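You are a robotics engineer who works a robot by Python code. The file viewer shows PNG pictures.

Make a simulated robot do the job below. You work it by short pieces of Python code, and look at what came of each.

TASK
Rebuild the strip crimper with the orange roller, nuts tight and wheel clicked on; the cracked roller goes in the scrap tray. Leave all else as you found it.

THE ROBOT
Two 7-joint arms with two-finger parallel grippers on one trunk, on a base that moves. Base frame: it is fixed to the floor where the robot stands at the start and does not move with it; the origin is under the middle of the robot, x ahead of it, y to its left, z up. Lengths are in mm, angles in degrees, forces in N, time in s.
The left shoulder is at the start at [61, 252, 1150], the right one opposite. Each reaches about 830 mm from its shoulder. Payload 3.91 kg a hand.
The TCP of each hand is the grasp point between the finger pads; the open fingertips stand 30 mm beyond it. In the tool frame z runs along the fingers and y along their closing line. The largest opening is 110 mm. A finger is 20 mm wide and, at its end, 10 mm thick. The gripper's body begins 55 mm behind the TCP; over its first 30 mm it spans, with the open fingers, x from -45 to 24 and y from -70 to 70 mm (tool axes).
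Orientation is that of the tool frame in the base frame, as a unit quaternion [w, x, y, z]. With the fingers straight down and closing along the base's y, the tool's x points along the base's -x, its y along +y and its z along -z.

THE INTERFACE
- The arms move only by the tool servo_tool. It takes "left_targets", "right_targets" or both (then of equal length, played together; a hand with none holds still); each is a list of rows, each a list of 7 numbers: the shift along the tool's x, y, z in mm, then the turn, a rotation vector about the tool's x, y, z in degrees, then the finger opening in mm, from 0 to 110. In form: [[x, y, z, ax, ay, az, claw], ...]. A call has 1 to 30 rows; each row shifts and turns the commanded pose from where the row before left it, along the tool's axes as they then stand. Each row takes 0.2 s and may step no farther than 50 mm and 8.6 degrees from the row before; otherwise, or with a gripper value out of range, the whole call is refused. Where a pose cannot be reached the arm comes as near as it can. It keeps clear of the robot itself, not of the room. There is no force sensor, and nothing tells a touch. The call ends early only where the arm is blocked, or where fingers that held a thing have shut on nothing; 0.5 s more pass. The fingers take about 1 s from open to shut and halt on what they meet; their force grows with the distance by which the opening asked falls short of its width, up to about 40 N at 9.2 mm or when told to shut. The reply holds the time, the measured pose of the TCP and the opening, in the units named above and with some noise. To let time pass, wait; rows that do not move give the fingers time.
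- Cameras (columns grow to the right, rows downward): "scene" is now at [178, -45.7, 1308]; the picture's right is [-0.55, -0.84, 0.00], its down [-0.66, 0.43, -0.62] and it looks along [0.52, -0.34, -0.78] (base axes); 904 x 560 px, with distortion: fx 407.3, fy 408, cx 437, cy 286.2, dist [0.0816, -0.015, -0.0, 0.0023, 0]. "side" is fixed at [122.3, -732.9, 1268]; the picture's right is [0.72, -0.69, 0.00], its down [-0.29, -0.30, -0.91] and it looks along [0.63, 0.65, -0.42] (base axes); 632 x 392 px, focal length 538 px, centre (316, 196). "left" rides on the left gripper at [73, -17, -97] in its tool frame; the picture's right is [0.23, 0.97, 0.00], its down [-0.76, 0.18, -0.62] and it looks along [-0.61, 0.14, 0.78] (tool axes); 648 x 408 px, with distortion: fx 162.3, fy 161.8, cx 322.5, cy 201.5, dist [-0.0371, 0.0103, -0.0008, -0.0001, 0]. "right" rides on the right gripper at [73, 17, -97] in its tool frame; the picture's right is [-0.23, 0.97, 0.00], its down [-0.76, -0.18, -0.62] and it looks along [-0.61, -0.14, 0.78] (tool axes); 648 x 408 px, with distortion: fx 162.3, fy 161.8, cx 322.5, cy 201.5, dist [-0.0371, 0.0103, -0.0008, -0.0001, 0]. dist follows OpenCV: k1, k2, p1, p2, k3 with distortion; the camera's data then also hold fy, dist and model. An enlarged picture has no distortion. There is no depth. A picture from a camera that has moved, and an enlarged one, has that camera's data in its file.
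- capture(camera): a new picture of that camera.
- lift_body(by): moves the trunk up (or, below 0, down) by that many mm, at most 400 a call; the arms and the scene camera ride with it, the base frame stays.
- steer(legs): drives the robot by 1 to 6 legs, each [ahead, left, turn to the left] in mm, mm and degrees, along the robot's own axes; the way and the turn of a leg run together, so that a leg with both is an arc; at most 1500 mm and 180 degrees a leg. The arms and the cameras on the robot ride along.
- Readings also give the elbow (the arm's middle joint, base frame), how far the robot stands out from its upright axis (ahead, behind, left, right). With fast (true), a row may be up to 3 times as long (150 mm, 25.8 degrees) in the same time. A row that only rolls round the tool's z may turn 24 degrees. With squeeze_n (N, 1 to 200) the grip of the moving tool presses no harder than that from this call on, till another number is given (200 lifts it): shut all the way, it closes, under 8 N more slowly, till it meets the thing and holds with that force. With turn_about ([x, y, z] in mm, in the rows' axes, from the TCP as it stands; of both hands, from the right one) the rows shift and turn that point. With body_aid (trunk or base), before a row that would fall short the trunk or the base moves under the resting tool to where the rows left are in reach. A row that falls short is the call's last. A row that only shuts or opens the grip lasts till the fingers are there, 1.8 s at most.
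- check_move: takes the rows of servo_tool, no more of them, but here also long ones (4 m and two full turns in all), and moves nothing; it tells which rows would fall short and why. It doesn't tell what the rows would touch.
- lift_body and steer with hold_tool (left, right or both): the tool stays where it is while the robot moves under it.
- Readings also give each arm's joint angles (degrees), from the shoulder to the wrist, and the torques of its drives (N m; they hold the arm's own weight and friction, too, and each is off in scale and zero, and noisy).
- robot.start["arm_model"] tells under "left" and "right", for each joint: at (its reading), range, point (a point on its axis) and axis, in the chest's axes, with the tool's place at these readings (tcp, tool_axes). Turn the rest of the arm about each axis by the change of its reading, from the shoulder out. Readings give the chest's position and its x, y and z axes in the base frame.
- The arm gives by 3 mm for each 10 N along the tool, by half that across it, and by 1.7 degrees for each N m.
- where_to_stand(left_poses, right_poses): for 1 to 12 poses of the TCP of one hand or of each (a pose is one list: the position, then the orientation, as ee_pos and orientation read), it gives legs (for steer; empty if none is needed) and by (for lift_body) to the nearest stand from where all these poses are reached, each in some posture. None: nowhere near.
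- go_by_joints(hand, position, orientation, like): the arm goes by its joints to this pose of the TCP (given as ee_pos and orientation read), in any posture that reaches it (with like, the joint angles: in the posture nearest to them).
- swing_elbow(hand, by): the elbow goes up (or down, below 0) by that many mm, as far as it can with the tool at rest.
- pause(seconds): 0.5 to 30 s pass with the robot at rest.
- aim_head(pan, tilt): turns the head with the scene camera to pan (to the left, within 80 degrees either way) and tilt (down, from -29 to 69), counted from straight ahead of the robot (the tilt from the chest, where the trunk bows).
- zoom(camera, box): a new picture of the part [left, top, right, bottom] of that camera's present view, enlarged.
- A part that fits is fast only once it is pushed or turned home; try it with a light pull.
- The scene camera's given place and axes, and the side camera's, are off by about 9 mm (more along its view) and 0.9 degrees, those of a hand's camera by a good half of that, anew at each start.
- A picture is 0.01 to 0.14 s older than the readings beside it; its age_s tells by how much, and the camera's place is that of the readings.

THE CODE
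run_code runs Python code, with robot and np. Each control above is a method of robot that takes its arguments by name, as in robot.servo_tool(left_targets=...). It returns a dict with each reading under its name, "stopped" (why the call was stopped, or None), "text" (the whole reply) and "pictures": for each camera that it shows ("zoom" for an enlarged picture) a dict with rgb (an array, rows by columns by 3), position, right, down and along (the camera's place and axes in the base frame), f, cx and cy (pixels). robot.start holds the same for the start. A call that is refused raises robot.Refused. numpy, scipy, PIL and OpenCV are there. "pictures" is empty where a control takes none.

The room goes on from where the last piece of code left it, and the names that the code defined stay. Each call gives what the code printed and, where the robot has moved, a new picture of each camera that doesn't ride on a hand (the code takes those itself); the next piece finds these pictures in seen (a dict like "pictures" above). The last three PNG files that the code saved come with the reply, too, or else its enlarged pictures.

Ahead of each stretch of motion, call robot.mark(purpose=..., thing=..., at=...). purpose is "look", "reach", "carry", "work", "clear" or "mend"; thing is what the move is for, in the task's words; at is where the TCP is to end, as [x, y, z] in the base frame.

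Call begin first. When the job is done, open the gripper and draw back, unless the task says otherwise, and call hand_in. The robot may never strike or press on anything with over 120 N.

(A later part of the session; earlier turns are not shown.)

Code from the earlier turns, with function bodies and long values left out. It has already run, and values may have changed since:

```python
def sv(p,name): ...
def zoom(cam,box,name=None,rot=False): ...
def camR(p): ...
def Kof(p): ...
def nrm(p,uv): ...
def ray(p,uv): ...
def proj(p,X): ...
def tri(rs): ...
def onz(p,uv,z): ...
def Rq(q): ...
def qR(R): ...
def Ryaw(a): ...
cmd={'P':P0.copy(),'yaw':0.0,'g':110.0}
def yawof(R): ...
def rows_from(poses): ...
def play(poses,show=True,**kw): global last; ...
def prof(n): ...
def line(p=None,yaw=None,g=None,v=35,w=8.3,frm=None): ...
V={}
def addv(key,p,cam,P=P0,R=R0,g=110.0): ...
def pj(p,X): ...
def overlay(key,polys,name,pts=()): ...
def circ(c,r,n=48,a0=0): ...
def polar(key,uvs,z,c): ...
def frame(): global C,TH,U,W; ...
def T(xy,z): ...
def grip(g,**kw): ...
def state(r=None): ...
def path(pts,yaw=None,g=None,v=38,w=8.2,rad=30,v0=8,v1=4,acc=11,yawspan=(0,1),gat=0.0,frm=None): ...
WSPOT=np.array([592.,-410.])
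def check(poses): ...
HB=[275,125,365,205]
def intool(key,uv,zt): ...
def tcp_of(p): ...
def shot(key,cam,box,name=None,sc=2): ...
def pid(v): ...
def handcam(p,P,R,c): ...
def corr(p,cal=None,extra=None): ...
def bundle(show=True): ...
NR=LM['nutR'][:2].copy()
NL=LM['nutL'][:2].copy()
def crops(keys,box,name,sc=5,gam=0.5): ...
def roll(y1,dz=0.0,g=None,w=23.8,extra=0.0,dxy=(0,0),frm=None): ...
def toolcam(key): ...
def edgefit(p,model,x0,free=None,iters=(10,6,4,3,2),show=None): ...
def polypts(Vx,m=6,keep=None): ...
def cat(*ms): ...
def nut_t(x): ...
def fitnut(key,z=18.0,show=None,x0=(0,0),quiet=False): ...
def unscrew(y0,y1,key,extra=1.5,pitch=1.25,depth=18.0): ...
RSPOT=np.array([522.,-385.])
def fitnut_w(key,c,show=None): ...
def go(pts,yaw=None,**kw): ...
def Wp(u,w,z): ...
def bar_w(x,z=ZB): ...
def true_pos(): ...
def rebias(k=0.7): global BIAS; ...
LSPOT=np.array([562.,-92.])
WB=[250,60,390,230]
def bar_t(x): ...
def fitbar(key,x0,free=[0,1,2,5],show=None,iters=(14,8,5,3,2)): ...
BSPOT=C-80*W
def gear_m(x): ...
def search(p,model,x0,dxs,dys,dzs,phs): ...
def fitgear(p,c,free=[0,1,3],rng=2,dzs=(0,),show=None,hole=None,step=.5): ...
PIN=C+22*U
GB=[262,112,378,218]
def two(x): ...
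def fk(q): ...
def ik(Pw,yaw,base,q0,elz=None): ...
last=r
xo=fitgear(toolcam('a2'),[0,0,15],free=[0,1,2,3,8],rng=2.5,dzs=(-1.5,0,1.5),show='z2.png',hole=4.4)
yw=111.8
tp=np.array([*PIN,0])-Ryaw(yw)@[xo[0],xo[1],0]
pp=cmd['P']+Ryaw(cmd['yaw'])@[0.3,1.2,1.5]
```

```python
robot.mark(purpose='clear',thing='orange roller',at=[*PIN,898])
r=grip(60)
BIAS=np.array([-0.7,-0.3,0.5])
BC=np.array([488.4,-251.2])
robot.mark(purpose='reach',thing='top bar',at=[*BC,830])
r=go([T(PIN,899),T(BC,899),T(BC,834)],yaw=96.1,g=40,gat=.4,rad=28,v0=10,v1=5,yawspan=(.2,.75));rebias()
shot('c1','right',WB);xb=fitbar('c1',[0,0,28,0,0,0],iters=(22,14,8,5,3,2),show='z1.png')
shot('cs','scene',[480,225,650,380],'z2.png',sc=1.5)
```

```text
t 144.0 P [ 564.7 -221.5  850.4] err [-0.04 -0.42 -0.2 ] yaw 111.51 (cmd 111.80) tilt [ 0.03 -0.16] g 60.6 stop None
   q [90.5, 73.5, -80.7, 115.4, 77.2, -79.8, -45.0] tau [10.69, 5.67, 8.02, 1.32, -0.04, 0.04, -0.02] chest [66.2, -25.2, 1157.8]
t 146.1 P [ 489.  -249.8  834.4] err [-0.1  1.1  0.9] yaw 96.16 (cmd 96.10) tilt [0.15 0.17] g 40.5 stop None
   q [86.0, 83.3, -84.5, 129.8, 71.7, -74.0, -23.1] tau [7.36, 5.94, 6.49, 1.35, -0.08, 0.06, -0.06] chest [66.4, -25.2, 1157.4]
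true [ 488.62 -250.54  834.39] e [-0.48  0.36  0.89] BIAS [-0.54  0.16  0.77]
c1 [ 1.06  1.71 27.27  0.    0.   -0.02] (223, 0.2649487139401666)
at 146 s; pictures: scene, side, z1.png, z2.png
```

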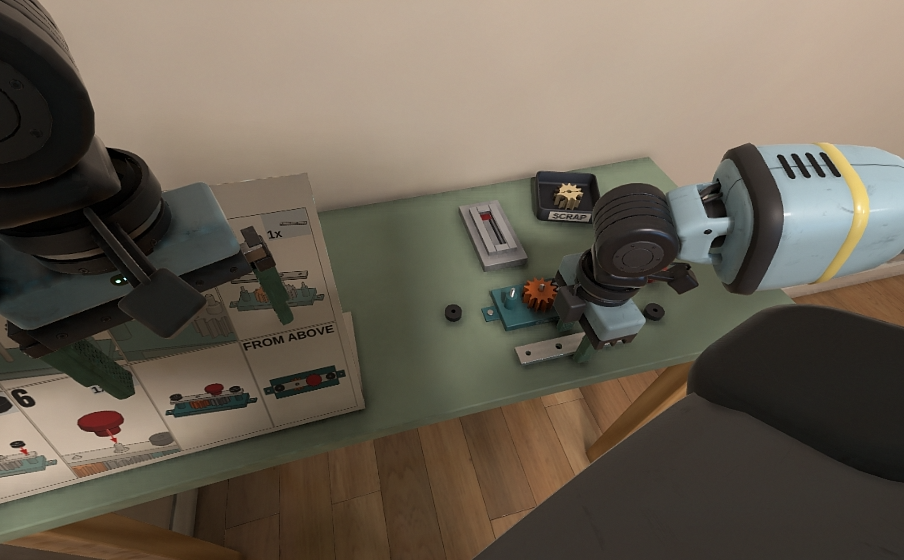

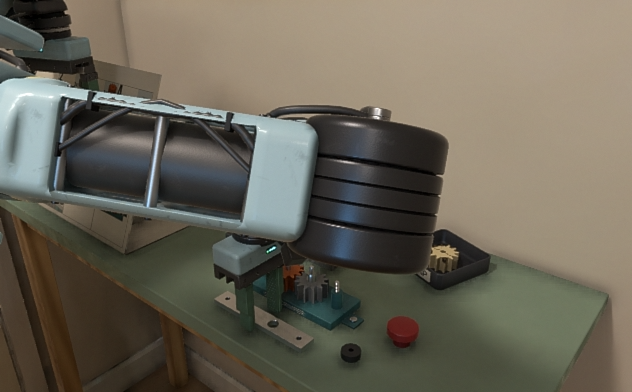

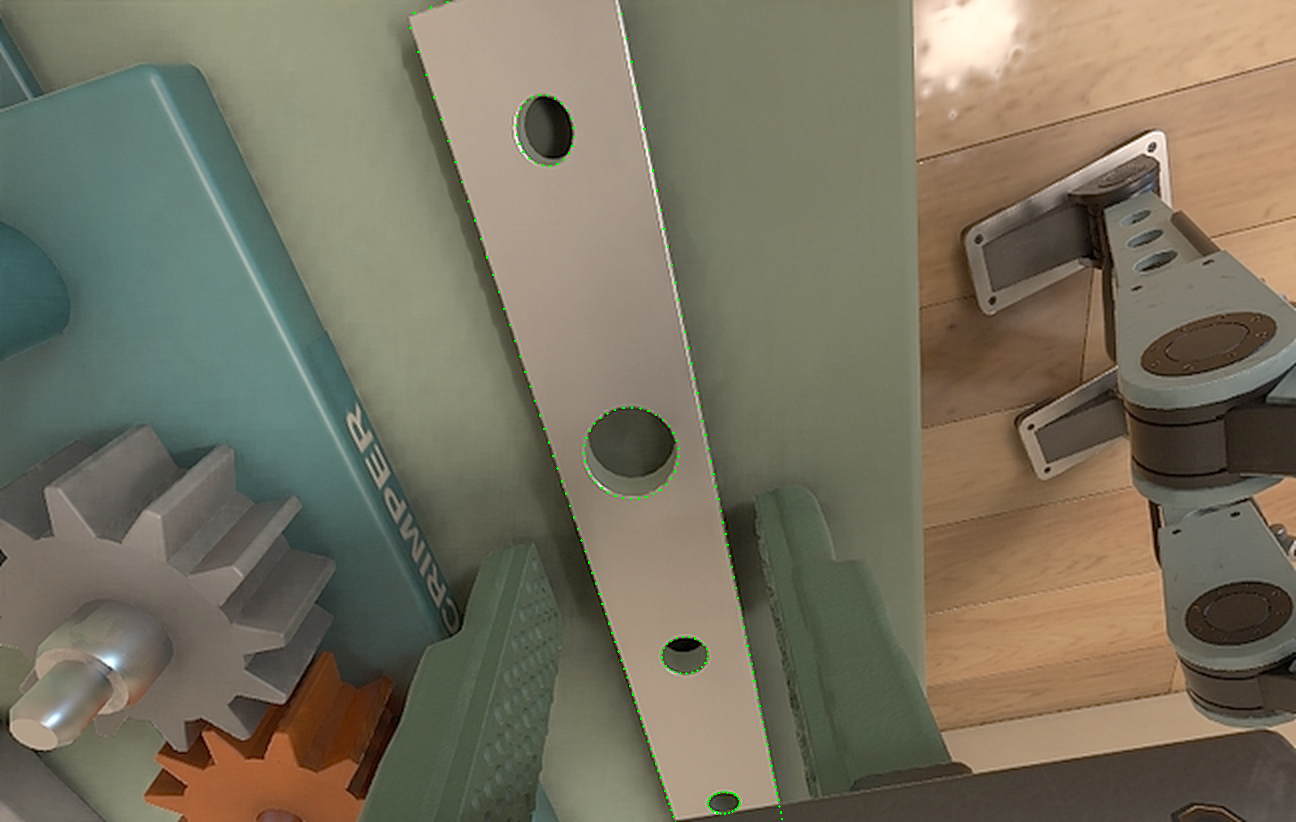

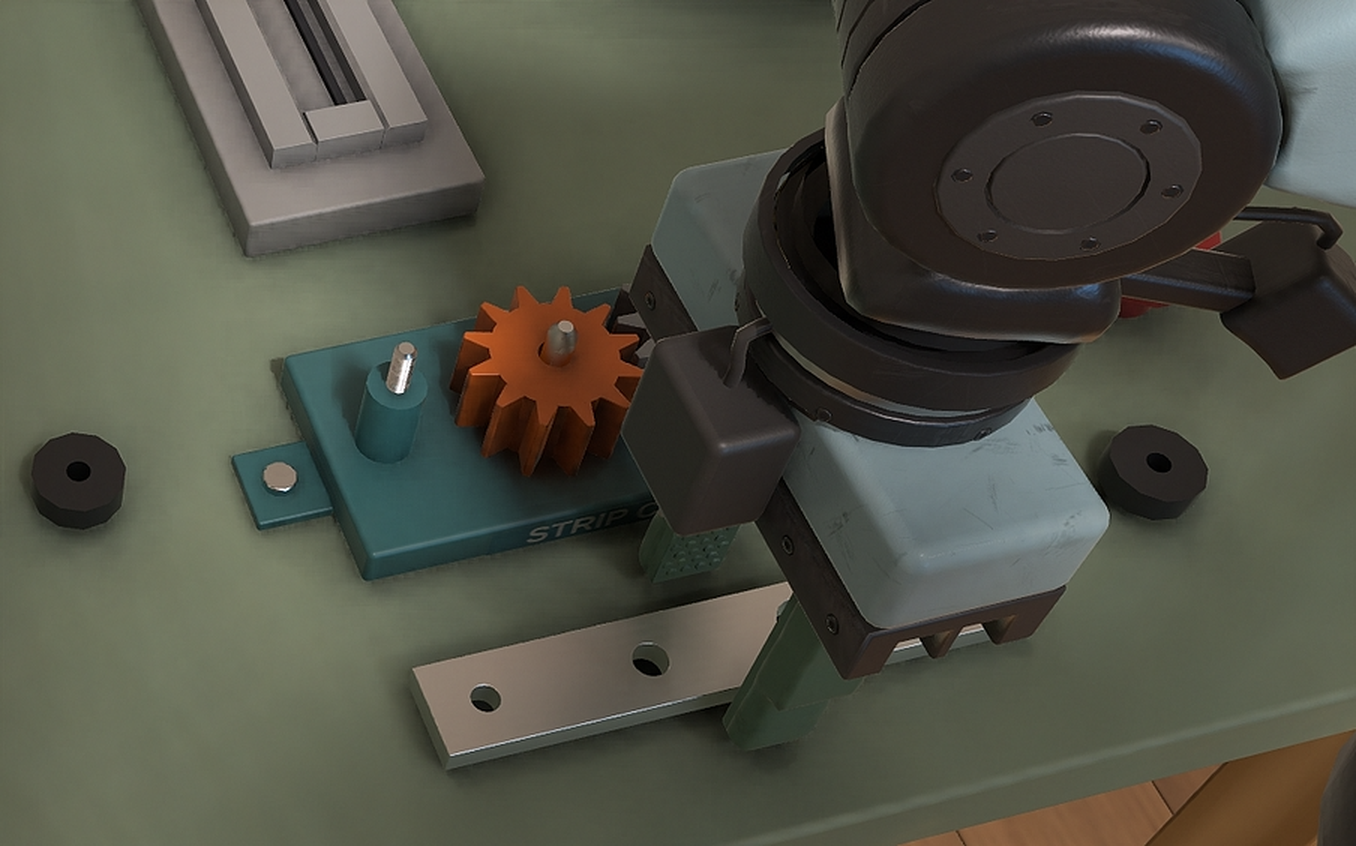

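```python
pp=cmd['P']+Ryaw(cmd['yaw'])@[1.2,1.55,3.7]
r=play([(pp,96.0,36),(pp,96.0,0)])
shot('c2','right',WB);xb=fitbar('c2',[0,0,23.5,0,0,0])
robot.mark(purpose='carry',thing='top bar',at=[*C,869])
yw=96.1+xb[5]
tp=np.array([*C,0])-Ryaw(yw)@[xb[0],xb[1],0]
r=go([cmd['P']+[0,0,76],T(tp,906),T(tp,889)],yaw=yw,rad=25,v0=8,v1=3,acc=8);rebias()
shot('c3','right',WB,'z1.png');xb=fitbar('c3',xb,free=[0,1,2,4,5])
shot('cs2','scene',[480,225,620,340],'z2.png',sc=1.5)
shot('cd2','side',[238,215,368,325],'z3.png')
```

```text
t 146.7 P [ 488.6 -251.4  831.4] err [0.91 0.86 1.6 ] yaw 96.16 (cmd 96.00) tilt [0.15 0.17] g 25.0 stop None
   q [85.6, 83.5, -84.7, 129.8, 71.3, -73.4, -23.1] tau [6.54, 6.79, 6.08, 1.28, -0.01, -0.28, -0.05] chest [66.2, -24.9, 1157.4]
c2 [ 0.16  0.15 24.68  0.    0.    0.01] (192, 0.26778763432120944)
t 148.9 P [ 566.8 -243.3  889.3] err [-0.43  0.53  1.07] yaw 96.16 (cmd 96.11) tilt [0.08 0.09] g 25.0 stop None
   q [96.4, 78.1, -81.1, 117.1, 82.0, -82.9, -32.9] tau [11.15, 4.99, 8.64, 0.22, 0.04, -0.11, -0.07] chest [68.2, -25.2, 1158.3]
true [ 566.77 -242.75  889.46] e [-0.46  1.08  1.23] BIAS [-0.49  0.8   1.09]
c3 [ 0.27  0.15 24.7   0.   -0.18 -0.03] (200, 0.2628913366737371)
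at 149 s; pictures: scene, side, z1.png, z2.png, z3.png
```

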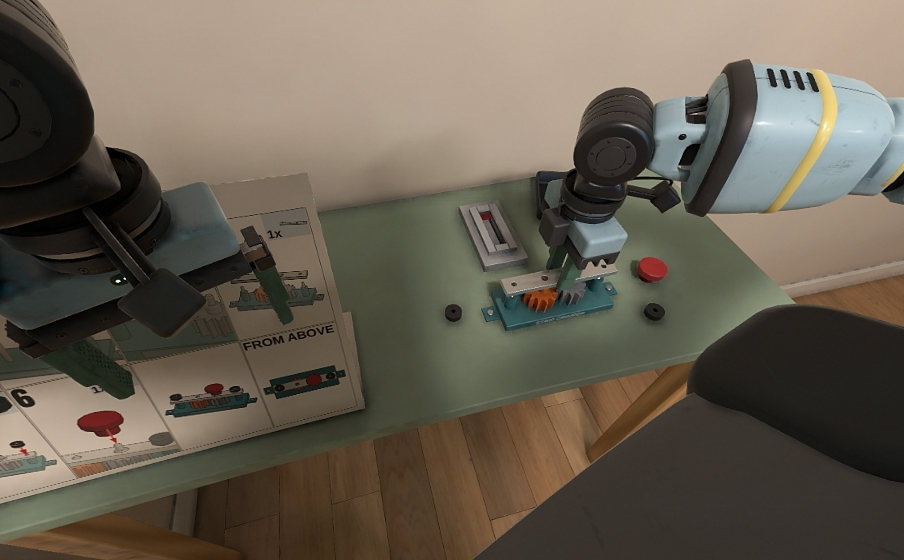

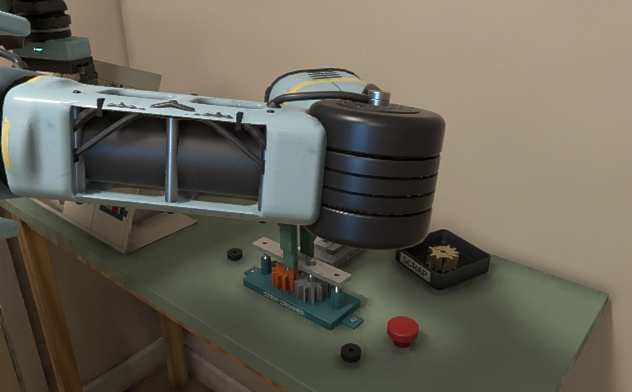

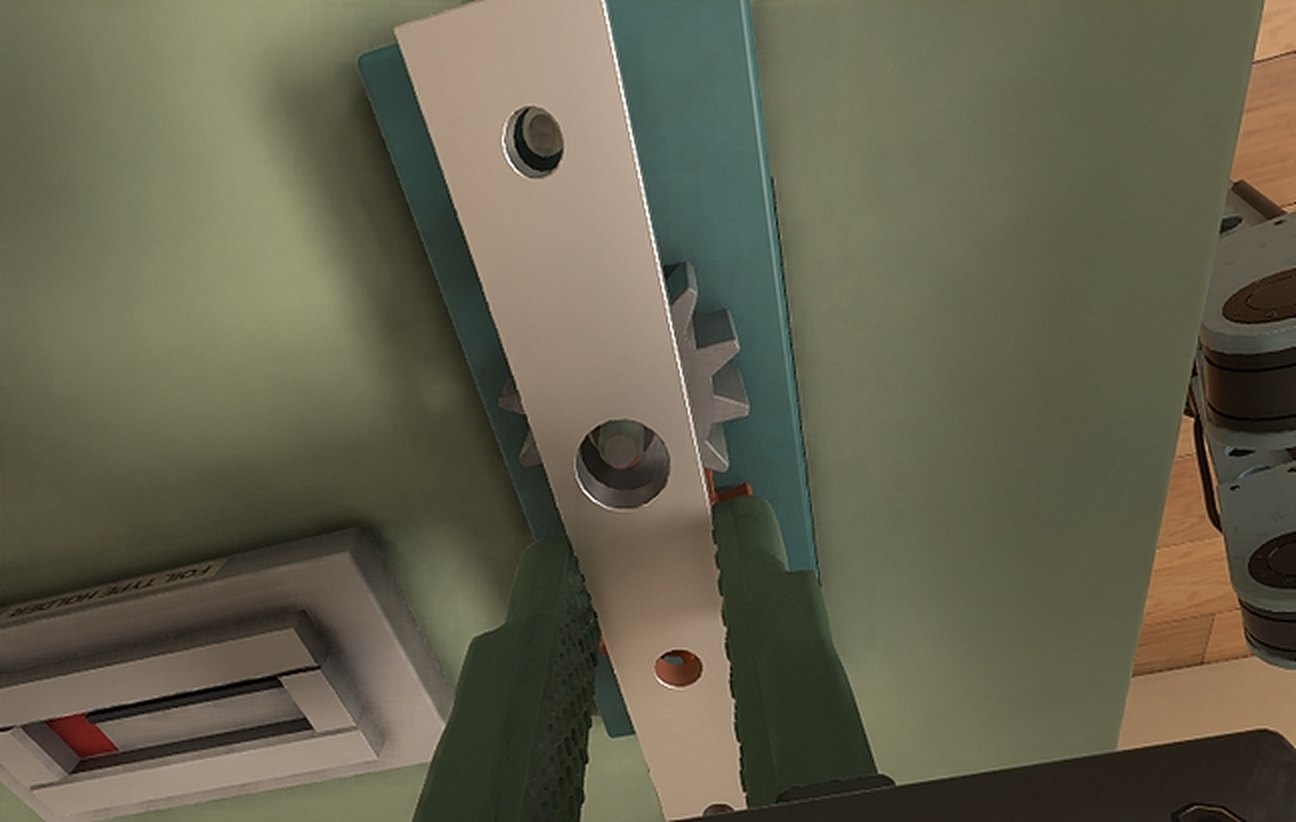

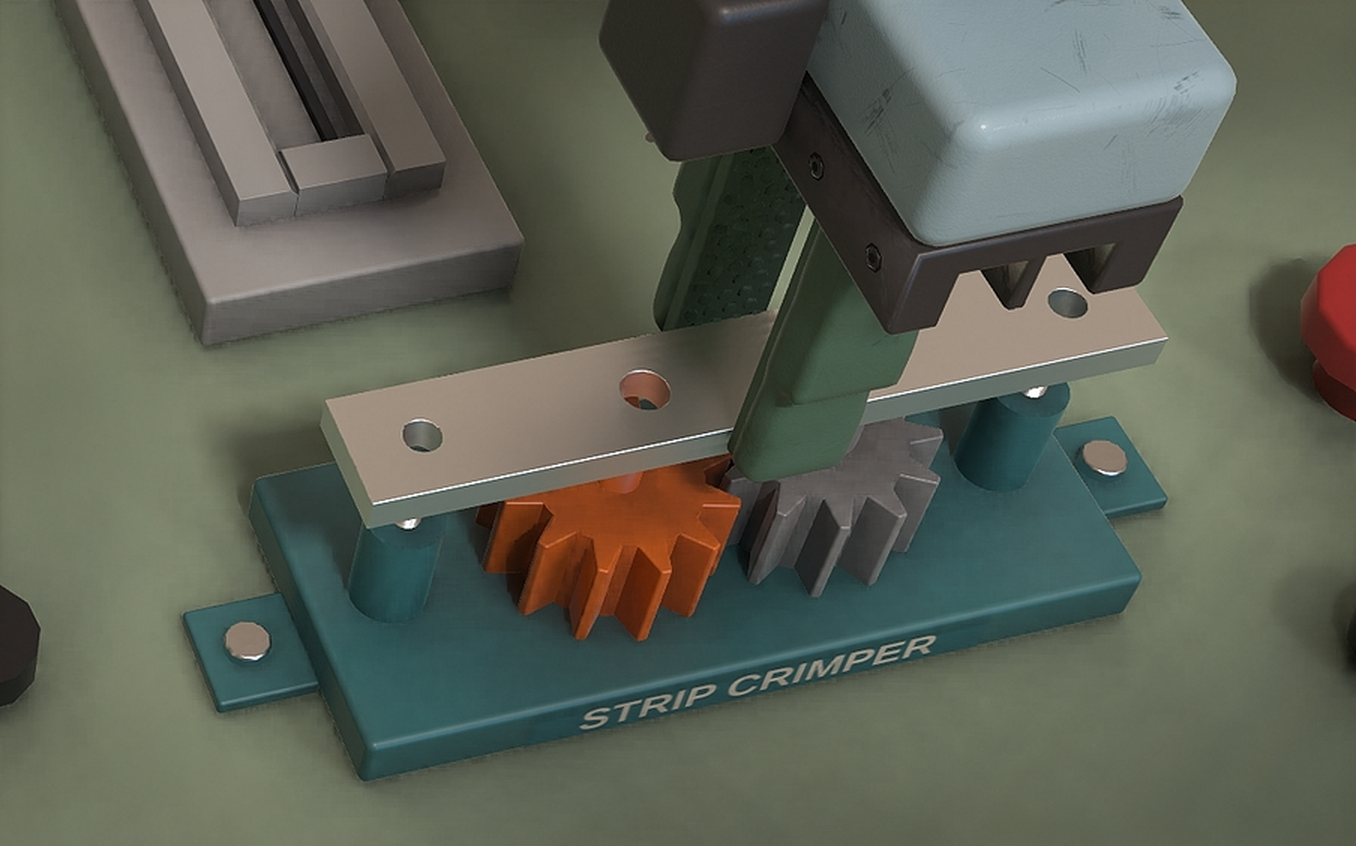

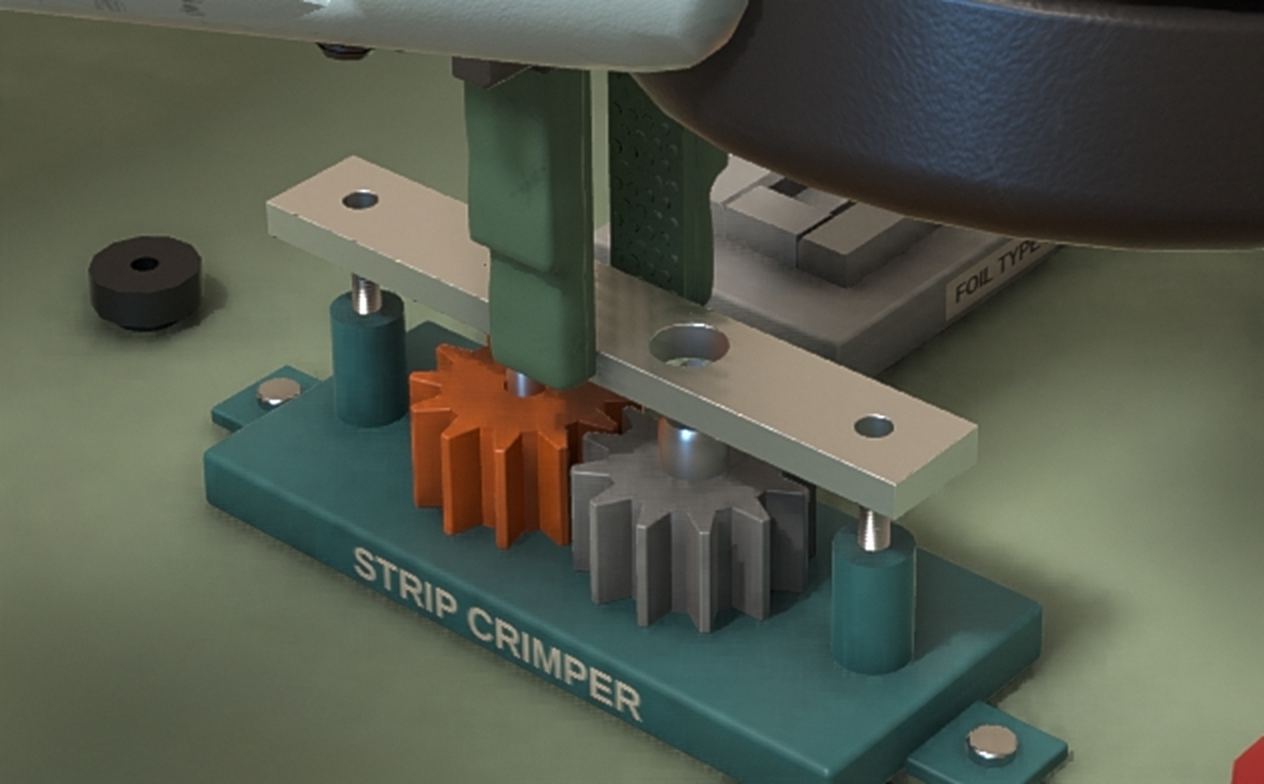

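```python
def circ_m(x): return polypts(circ(x[:3],x[3],30),1)
pc=toolcam('c3')
a=intool('c3',(543,132),36.3);b=intool('c3',(619.5,452),30.2);print(a,b)
print(edgefit(pc,circ_m,[*a,2.0],free=[0,1,3],iters=(3,2,2)),edgefit(pc,circ_m,[*b,2.8],free=[0,1,3],iters=(3,2,2)))
print('T1 ref',intool('T1',(532,149),24.42-7.3),intool('T1',(620,501),24.42-13.4),intool('T1',(680,680),24.42-3.2))
# scene check
for key,pts in(('bs',[((414.5,469),853),((1051,338),853),((246,641),805.67),((1102.5,457),805.67)]),('cs2',[((422.5,435),864.7),((1067.5,302.5),864.7),((247.5,639.5),805.67),((1104.5,455.5),805.67)])):
    print(key,[((onz(corr(V[key]),uv,z)[:2]-C)@np.c_[U,W]).round(2).tolist() for uv,z in pts])
gg=fitgear(pc,[22,0,52],free=[0,1,2,3],rng=2,dzs=(-1.5,0,1.5))
```

```text
[68.85  0.17 36.3 ] [22.95 -0.58 30.2 ]
(array([68.53,  0.29, 36.3 ,  2.38]), 15, 0.31018643496565623) (array([22.85, -0.48, 30.2 ,  2.97]), 28, 0.4888611167666086)
T1 ref [68.06  0.8  17.12] [22.76  0.2  11.02] [-22.13   0.25  21.22]
bs [[67.85, 0.3], [-68.51, 0.28], [97.2, -0.5], [-97.13, -0.24]]
cs2 [[68.86, -0.67], [-66.99, -0.47], [97.14, -0.4], [-97.05, -0.15]]
(array([23.31, -0.2 , 51.69, 15.05, 24.35, 17.26,  1.07,  2.88]), 77, 0.25689881323183256)
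at 149 s; pictures: none, as the robot has not moved
```

```python
pp=cmd['P']+Ryaw(cmd['yaw'])@[0.6,-0.15,1.0]
r=play([(pp,cmd['yaw'],0)]+[(pp-[0,0,d],cmd['yaw'],0) for d in(2,4,6,8,10,12)]);rebias()
shot('c4','right',WB);xb=fitbar('c4',xb,free=[0,1,2,4,5])
gg=fitgear(toolcam('c4'),[22.5,0,39],free=[0,1,2,3],rng=2,dzs=(-1.5,0,1.5,3))
assert gg[2]<40.5 and abs(xb[4])<1 and last['right_joint torques'][0]>9
pp=cmd['P'].copy()
r=play([(pp-[0,0,d],cmd['yaw'],0) for d in(2,4,6,7.3)]);rebias()
shot('c5','right',WB,'z1.png');xb=fitbar('c5',xb,free=[0,1,2,4,5])
gg=fitgear(toolcam('c5'),[22.5,0,33],free=[0,1,2,3],rng=2,dzs=(-1.5,0,1.5,3))
shot('cs3','scene',[480,225,620,340],'z2.png',sc=1.5)
shot('cd3','side',[238,215,368,325],'z3.png')
```

```text
t 150.6 P [ 567.3 -243.7  875.9] err [-0.14  0.71  0.67] yaw 96.16 (cmd 96.11) tilt [-0.01  0.16] g 25.0 stop None
   q [94.8, 77.8, -81.7, 116.3, 80.7, -81.0, -33.1] tau [10.36, 4.36, 8.35, 0.62, -0.11, -0.03, -0.04] chest [68.2, -25.2, 1158.2]
true [ 567.13 -244.33  875.24] e [-0.31  0.08  0.02] BIAS [-0.37  0.29  0.34]
c4 [ 0.19  0.15 24.7   0.   -0.12 -0.02] (195, 0.25794206315705465)
(array([21.96,  0.31, 37.12, 15.02, 24.35, 17.26,  1.07,  2.88]), 86, 0.35731470423427325)
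t 151.6 P [ 566.3 -244.9  870.5] err [-1.14 -0.49  2.57] yaw 96.16 (cmd 96.11) tilt [-0.01  0.16] g 25.0 stop None
   q [94.2, 77.7, -81.9, 116.1, 80.3, -80.4, -33.1] tau [9.13, 4.73, 7.1, 0.26, -0.33, 0.11, -0.05] chest [67.2, -25.3, 1158.3]
true [ 566.4  -244.16  870.89] e [-1.04  0.24  2.96] BIAS [-0.84  0.26  2.18]
c5 [ 0.24  0.15 24.61  0.   -0.25 -0.05] (196, 0.25209650331847644)
(array([21.92, -0.25, 33.54, 15.06, 24.35, 17.26,  1.07,  2.88]), 88, 0.2558776397423477)
at 152 s; pictures: scene, side, z1.png, z2.png, z3.png
```

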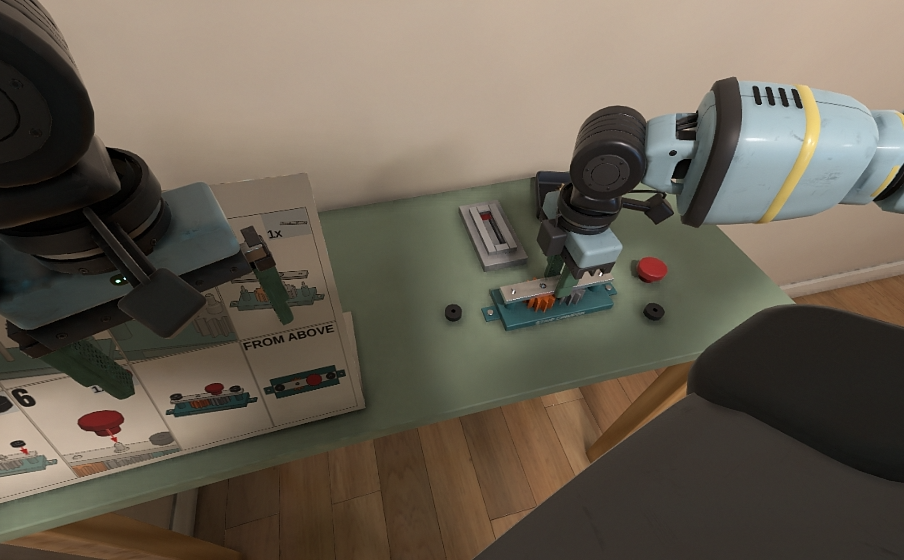

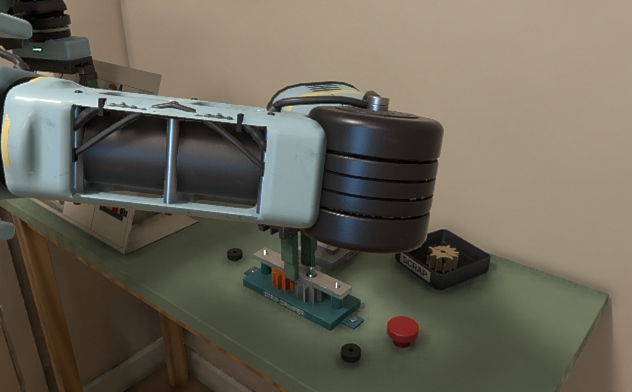

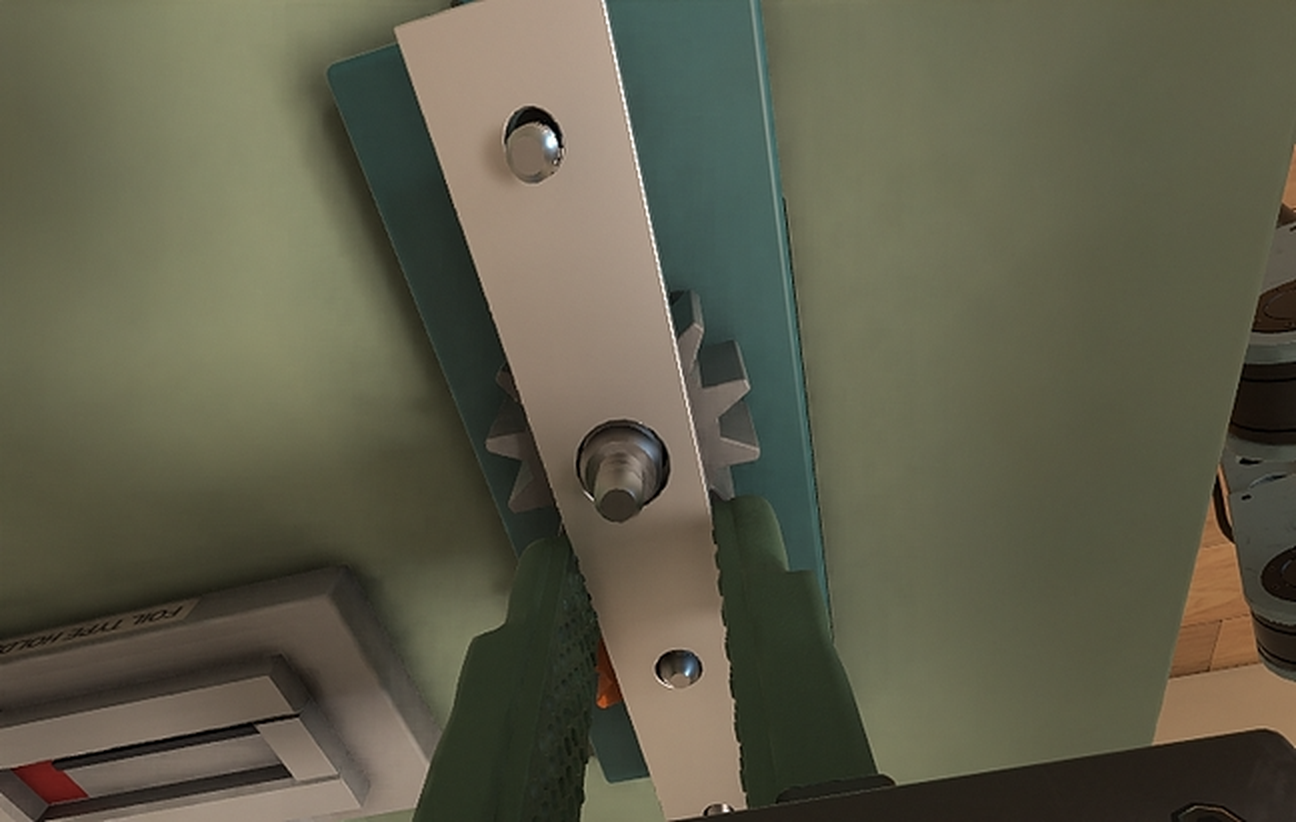

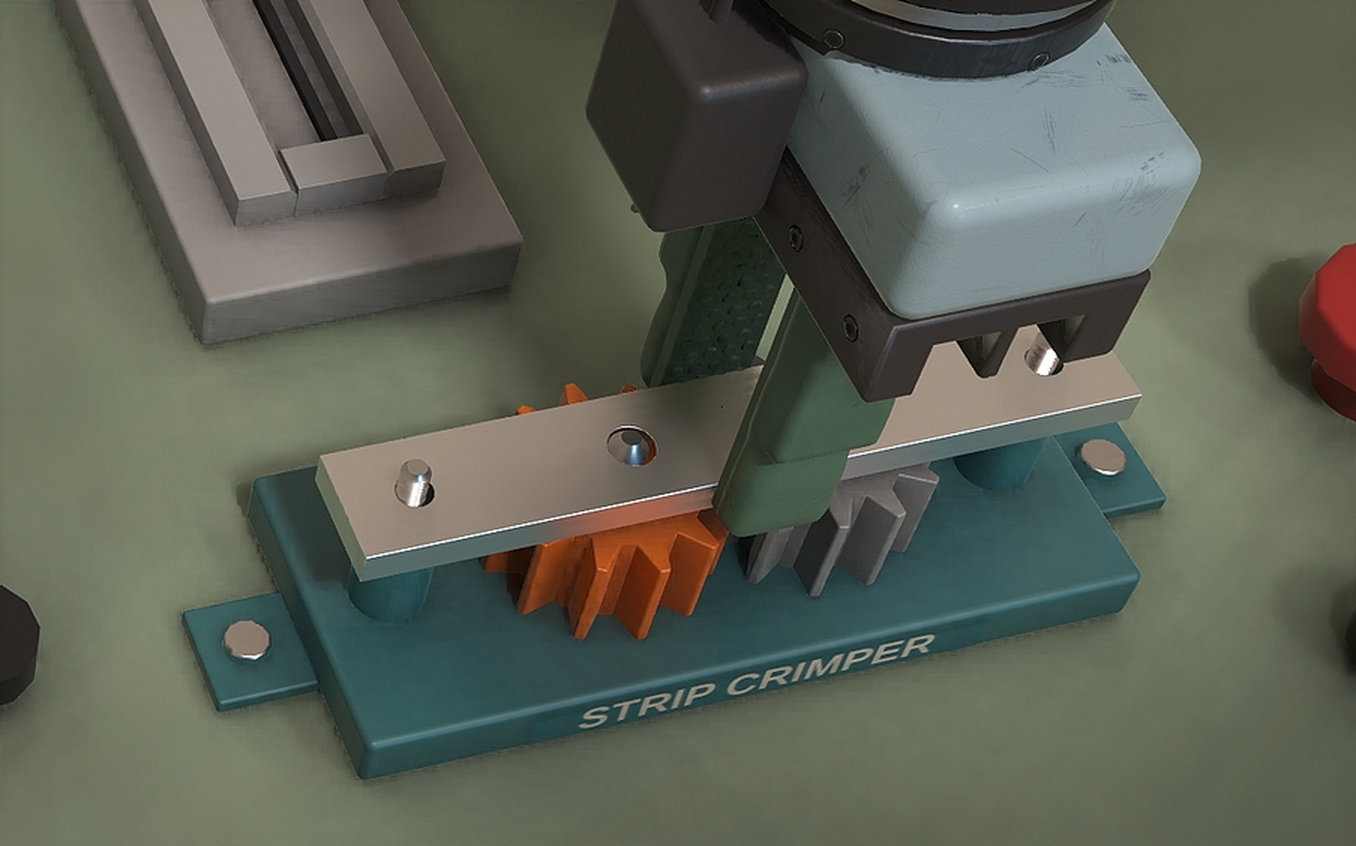

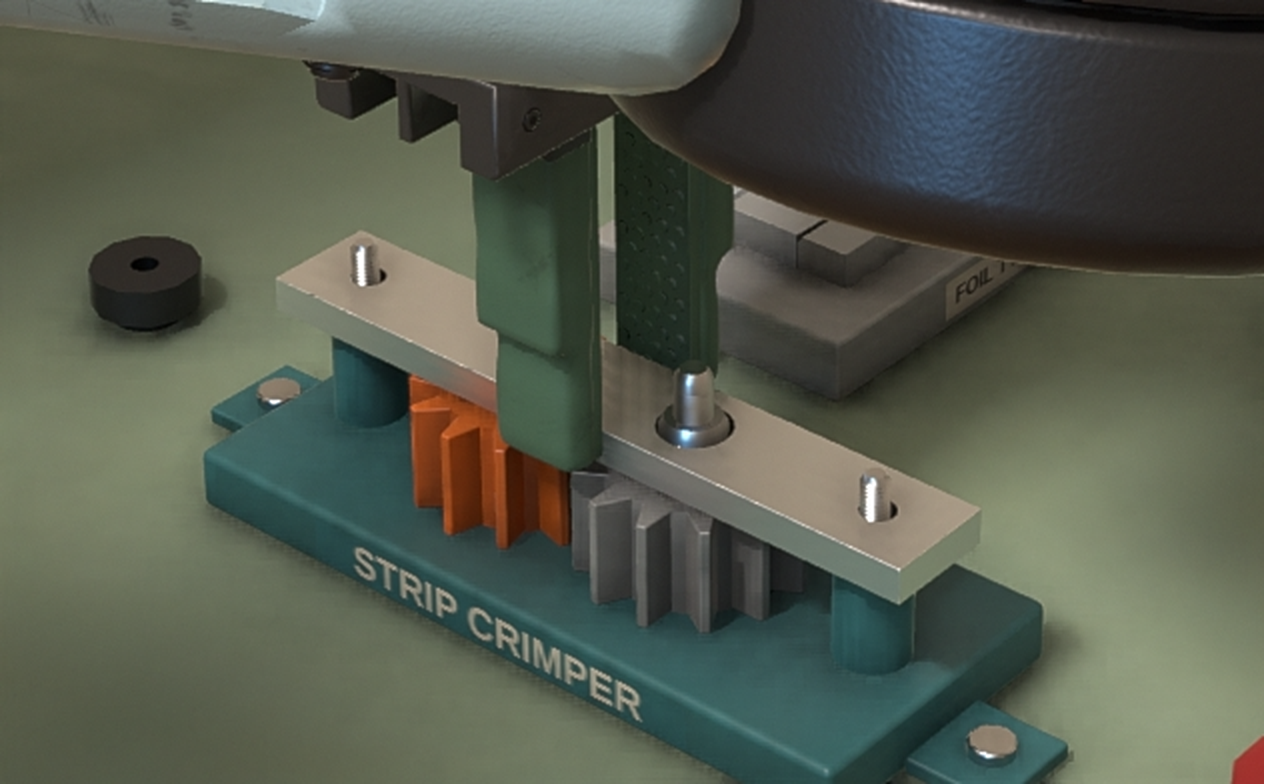

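```python
robot.mark(purpose='clear',thing='top bar',at=[*C,900])
pp=cmd['P']+[*(0.6*U),1.8]
r=play([(pp,cmd['yaw'],0),(pp,cmd['yaw'],38)])
shot('d1','right',WB,'z3.png');xb=fitbar('d1',xb)
BIAS=np.array([-0.8,0.3,0.5])
LN=np.array([560.4,-92.3])
robot.mark(purpose='reach',thing='left nut',at=[*LN,831])
r=go([T(C,902),T(LN,902),T(LN,835)],yaw=163,rad=30,v0=10,v1=4,yawspan=(.12,.9));rebias()
shot('d2','right',HB);x=fitnut('d2',z=22.7,show='z1.png')
shot('dd','side',[238,215,368,325],'z2.png')
```

```text
t 152.3 P [ 567.8 -243.6  869.3] err [ 0.42  0.21 -0.43] yaw 96.16 (cmd 96.11) tilt [-0.01  0.16] g 37.9 stop None
   q [94.2, 77.5, -81.9, 115.9, 80.2, -80.4, -33.1] tau [9.95, 4.55, 7.89, 0.92, -0.1, 0.02, 0.02] chest [67.3, -25.3, 1157.7]
d1 [ 0.81  1.67 23.49  0.   -0.25 -0.08] (216, 0.26091436716846844)
t 155.0 P [561.9 -93.  832.8] err [ 0.7 -0.4 -1.7] yaw 162.98 (cmd 163.00) tilt [ 0.23 -0.03] g 37.9 stop None
   q [94.2, 52.6, -84.8, 108.2, 73.7, -82.9, -82.7] tau [15.41, 3.14, 8.33, 1.78, -0.15, 0.06, 0.06] chest [67.1, -25.4, 1158.0]
true [561.78 -93.14 832.79] e [ 0.58 -0.54 -1.71] BIAS [ 0.17 -0.29 -1.05]
d2 (array([-0.36, -0.59, 19.77, 15.3 ,  3.3 ]), 129, 0.25414886797256164)
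at 155 s; pictures: scene, side, z3.png, z1.png, z2.png
```

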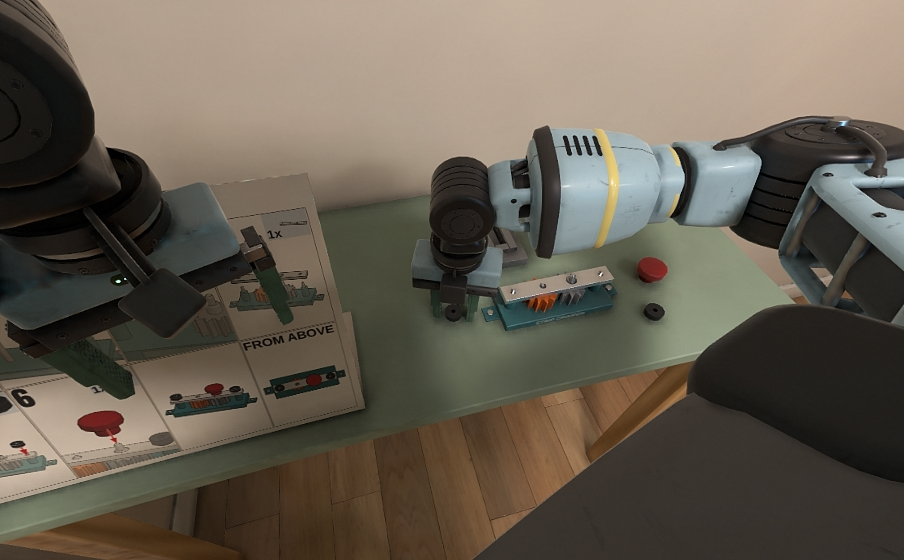

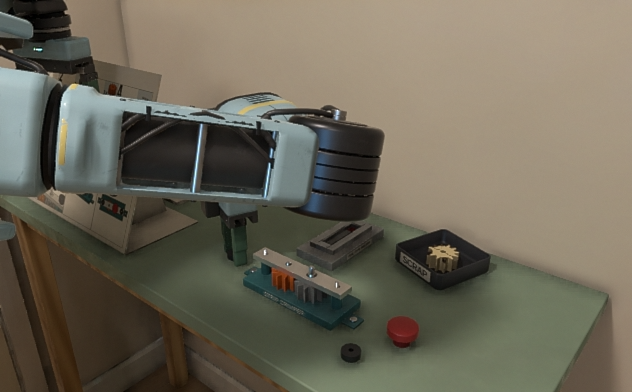

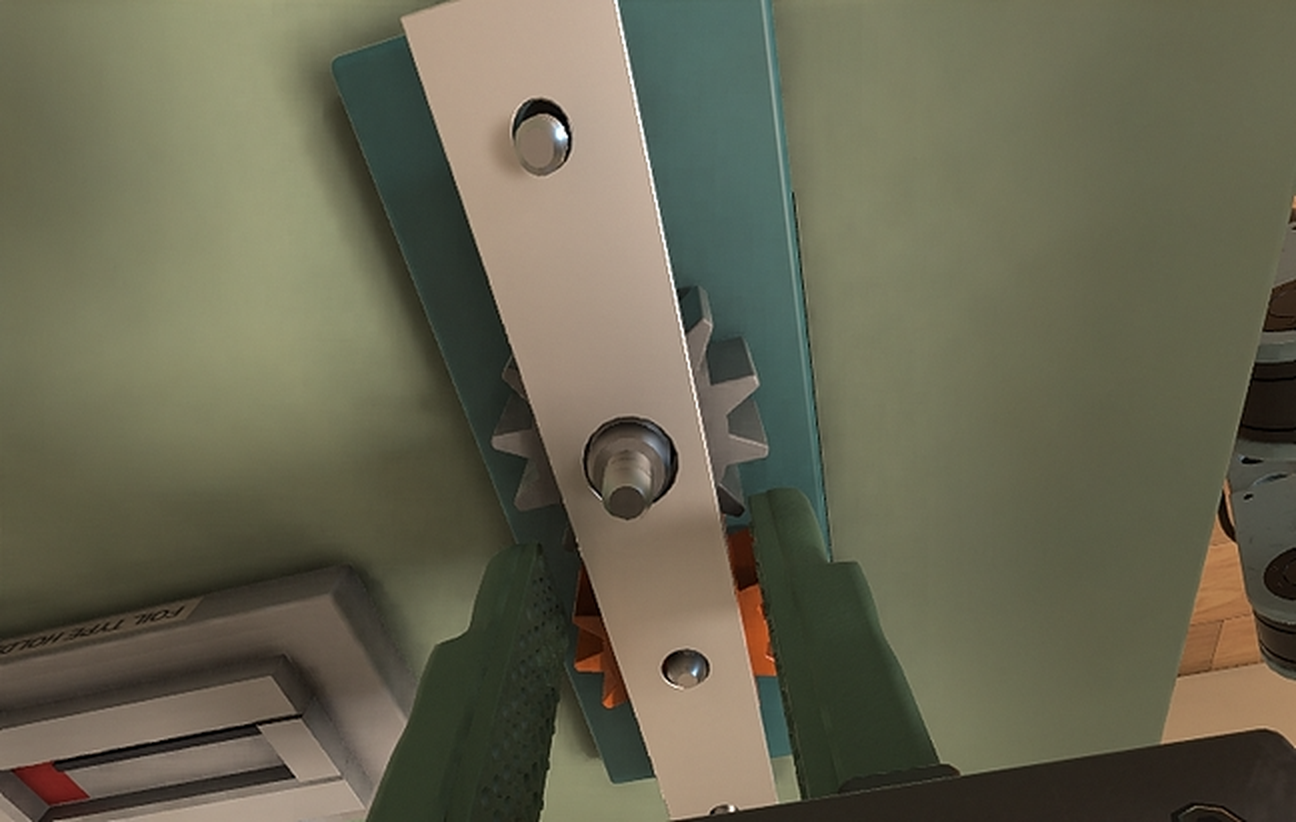

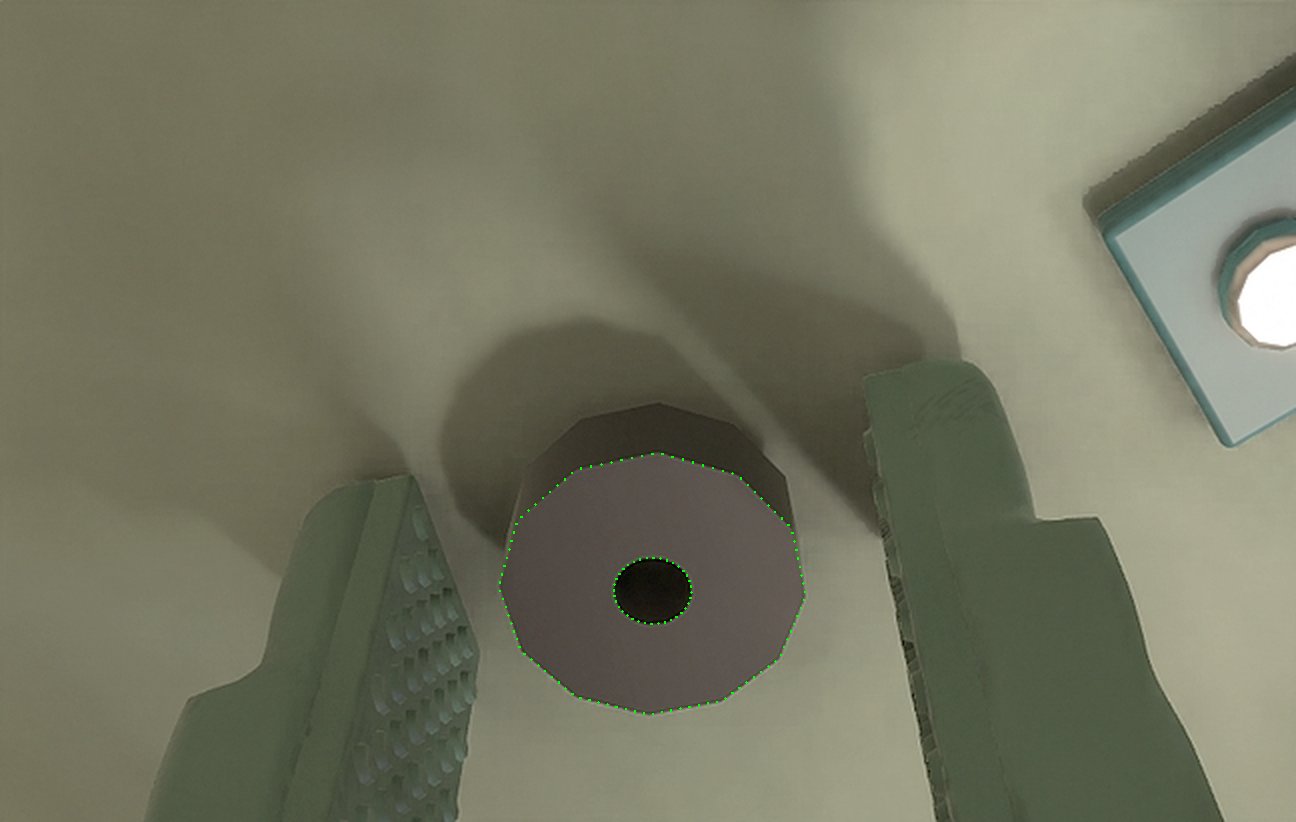

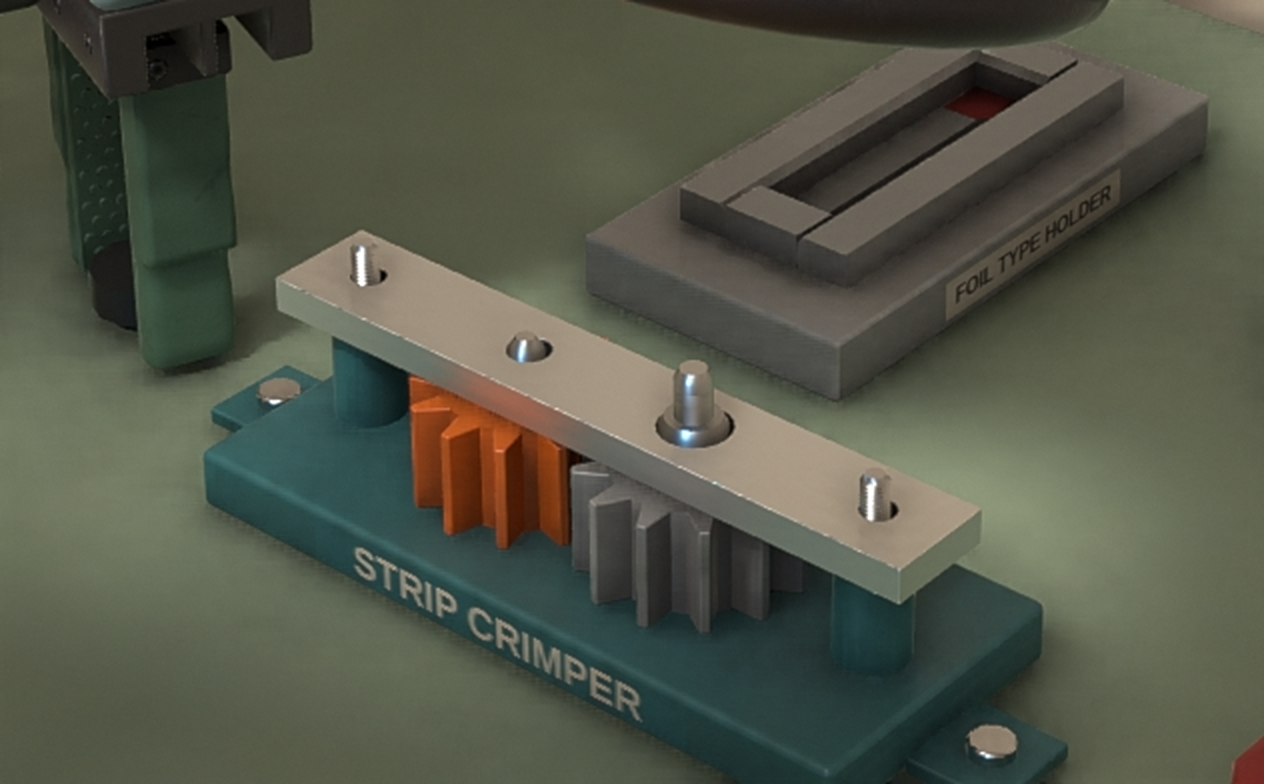

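```python
pp=cmd['P']+Ryaw(cmd['yaw'])@[x[0],x[1]-.15,1.0]
r=play([(pp,cmd['yaw'],34),(pp,cmd['yaw'],0)])
shot('d3','right',HB);xn=fitnut('d3',z=18.8)
robot.mark(purpose='carry',thing='left nut',at=[*NL,883])
BIAS=np.array([-0.2,0.0,-0.4])
tp=np.array([*NL,0])-Ryaw(230)@[xn[0],xn[1]-.15,0]
r=go([cmd['P']+[0,0,70],T(tp,903),T(tp,889.5)],yaw=230,rad=25,v0=8,v1=3,acc=8,yawspan=(.08,.9));rebias()
shot('d4','right',HB);xn=fitnut('d4',z=18.8)
NB=[245,105,405,215]
shot('d5','right',NB,'z1.png')
shot('dd2','side',[225,220,331,286],'z2.png')
shot('ds2','scene',[450,240,600,335],'z3.png',sc=1.5)
```

```text
t 155.7 P [562.6 -92.4 832.7] err [ 1.53 -0.61 -0.8 ] yaw 162.98 (cmd 163.00) tilt [ 0.23 -0.03] g 23.9 stop None
   q [94.2, 52.4, -84.8, 108.1, 73.6, -82.9, -82.6] tau [14.18, 2.27, 7.55, 1.64, 0.01, -0.03, 0.0] chest [67.0, -25.4, 1158.0]
d3 (array([-0.36,  0.17, 19.5 , 14.86,  3.3 ]), 115, 0.24933460087982584)
t 158.4 P [ 558.6 -176.9  890.2] err [-1.21 -0.91  0.3 ] yaw -130.05 (cmd 230.00) tilt [ 0.05 -0.1 ] g 23.9 stop None
   q [101.3, 68.3, -85.4, 117.4, 81.1, -84.7, -156.3] tau [12.24, 2.21, 8.25, 0.76, -0.14, 0.07, 0.04] chest [67.1, -25.4, 1157.9]
true [ 558.67 -176.42  890.72] e [-1.14 -0.42  0.82] BIAS [-0.86 -0.3   0.45]
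d4 (array([-0.31,  0.19, 19.42, 14.84,  3.3 ]), 111, 0.2555330613877778)
at 158 s; pictures: scene, side, z1.png, z2.png, z3.png
```

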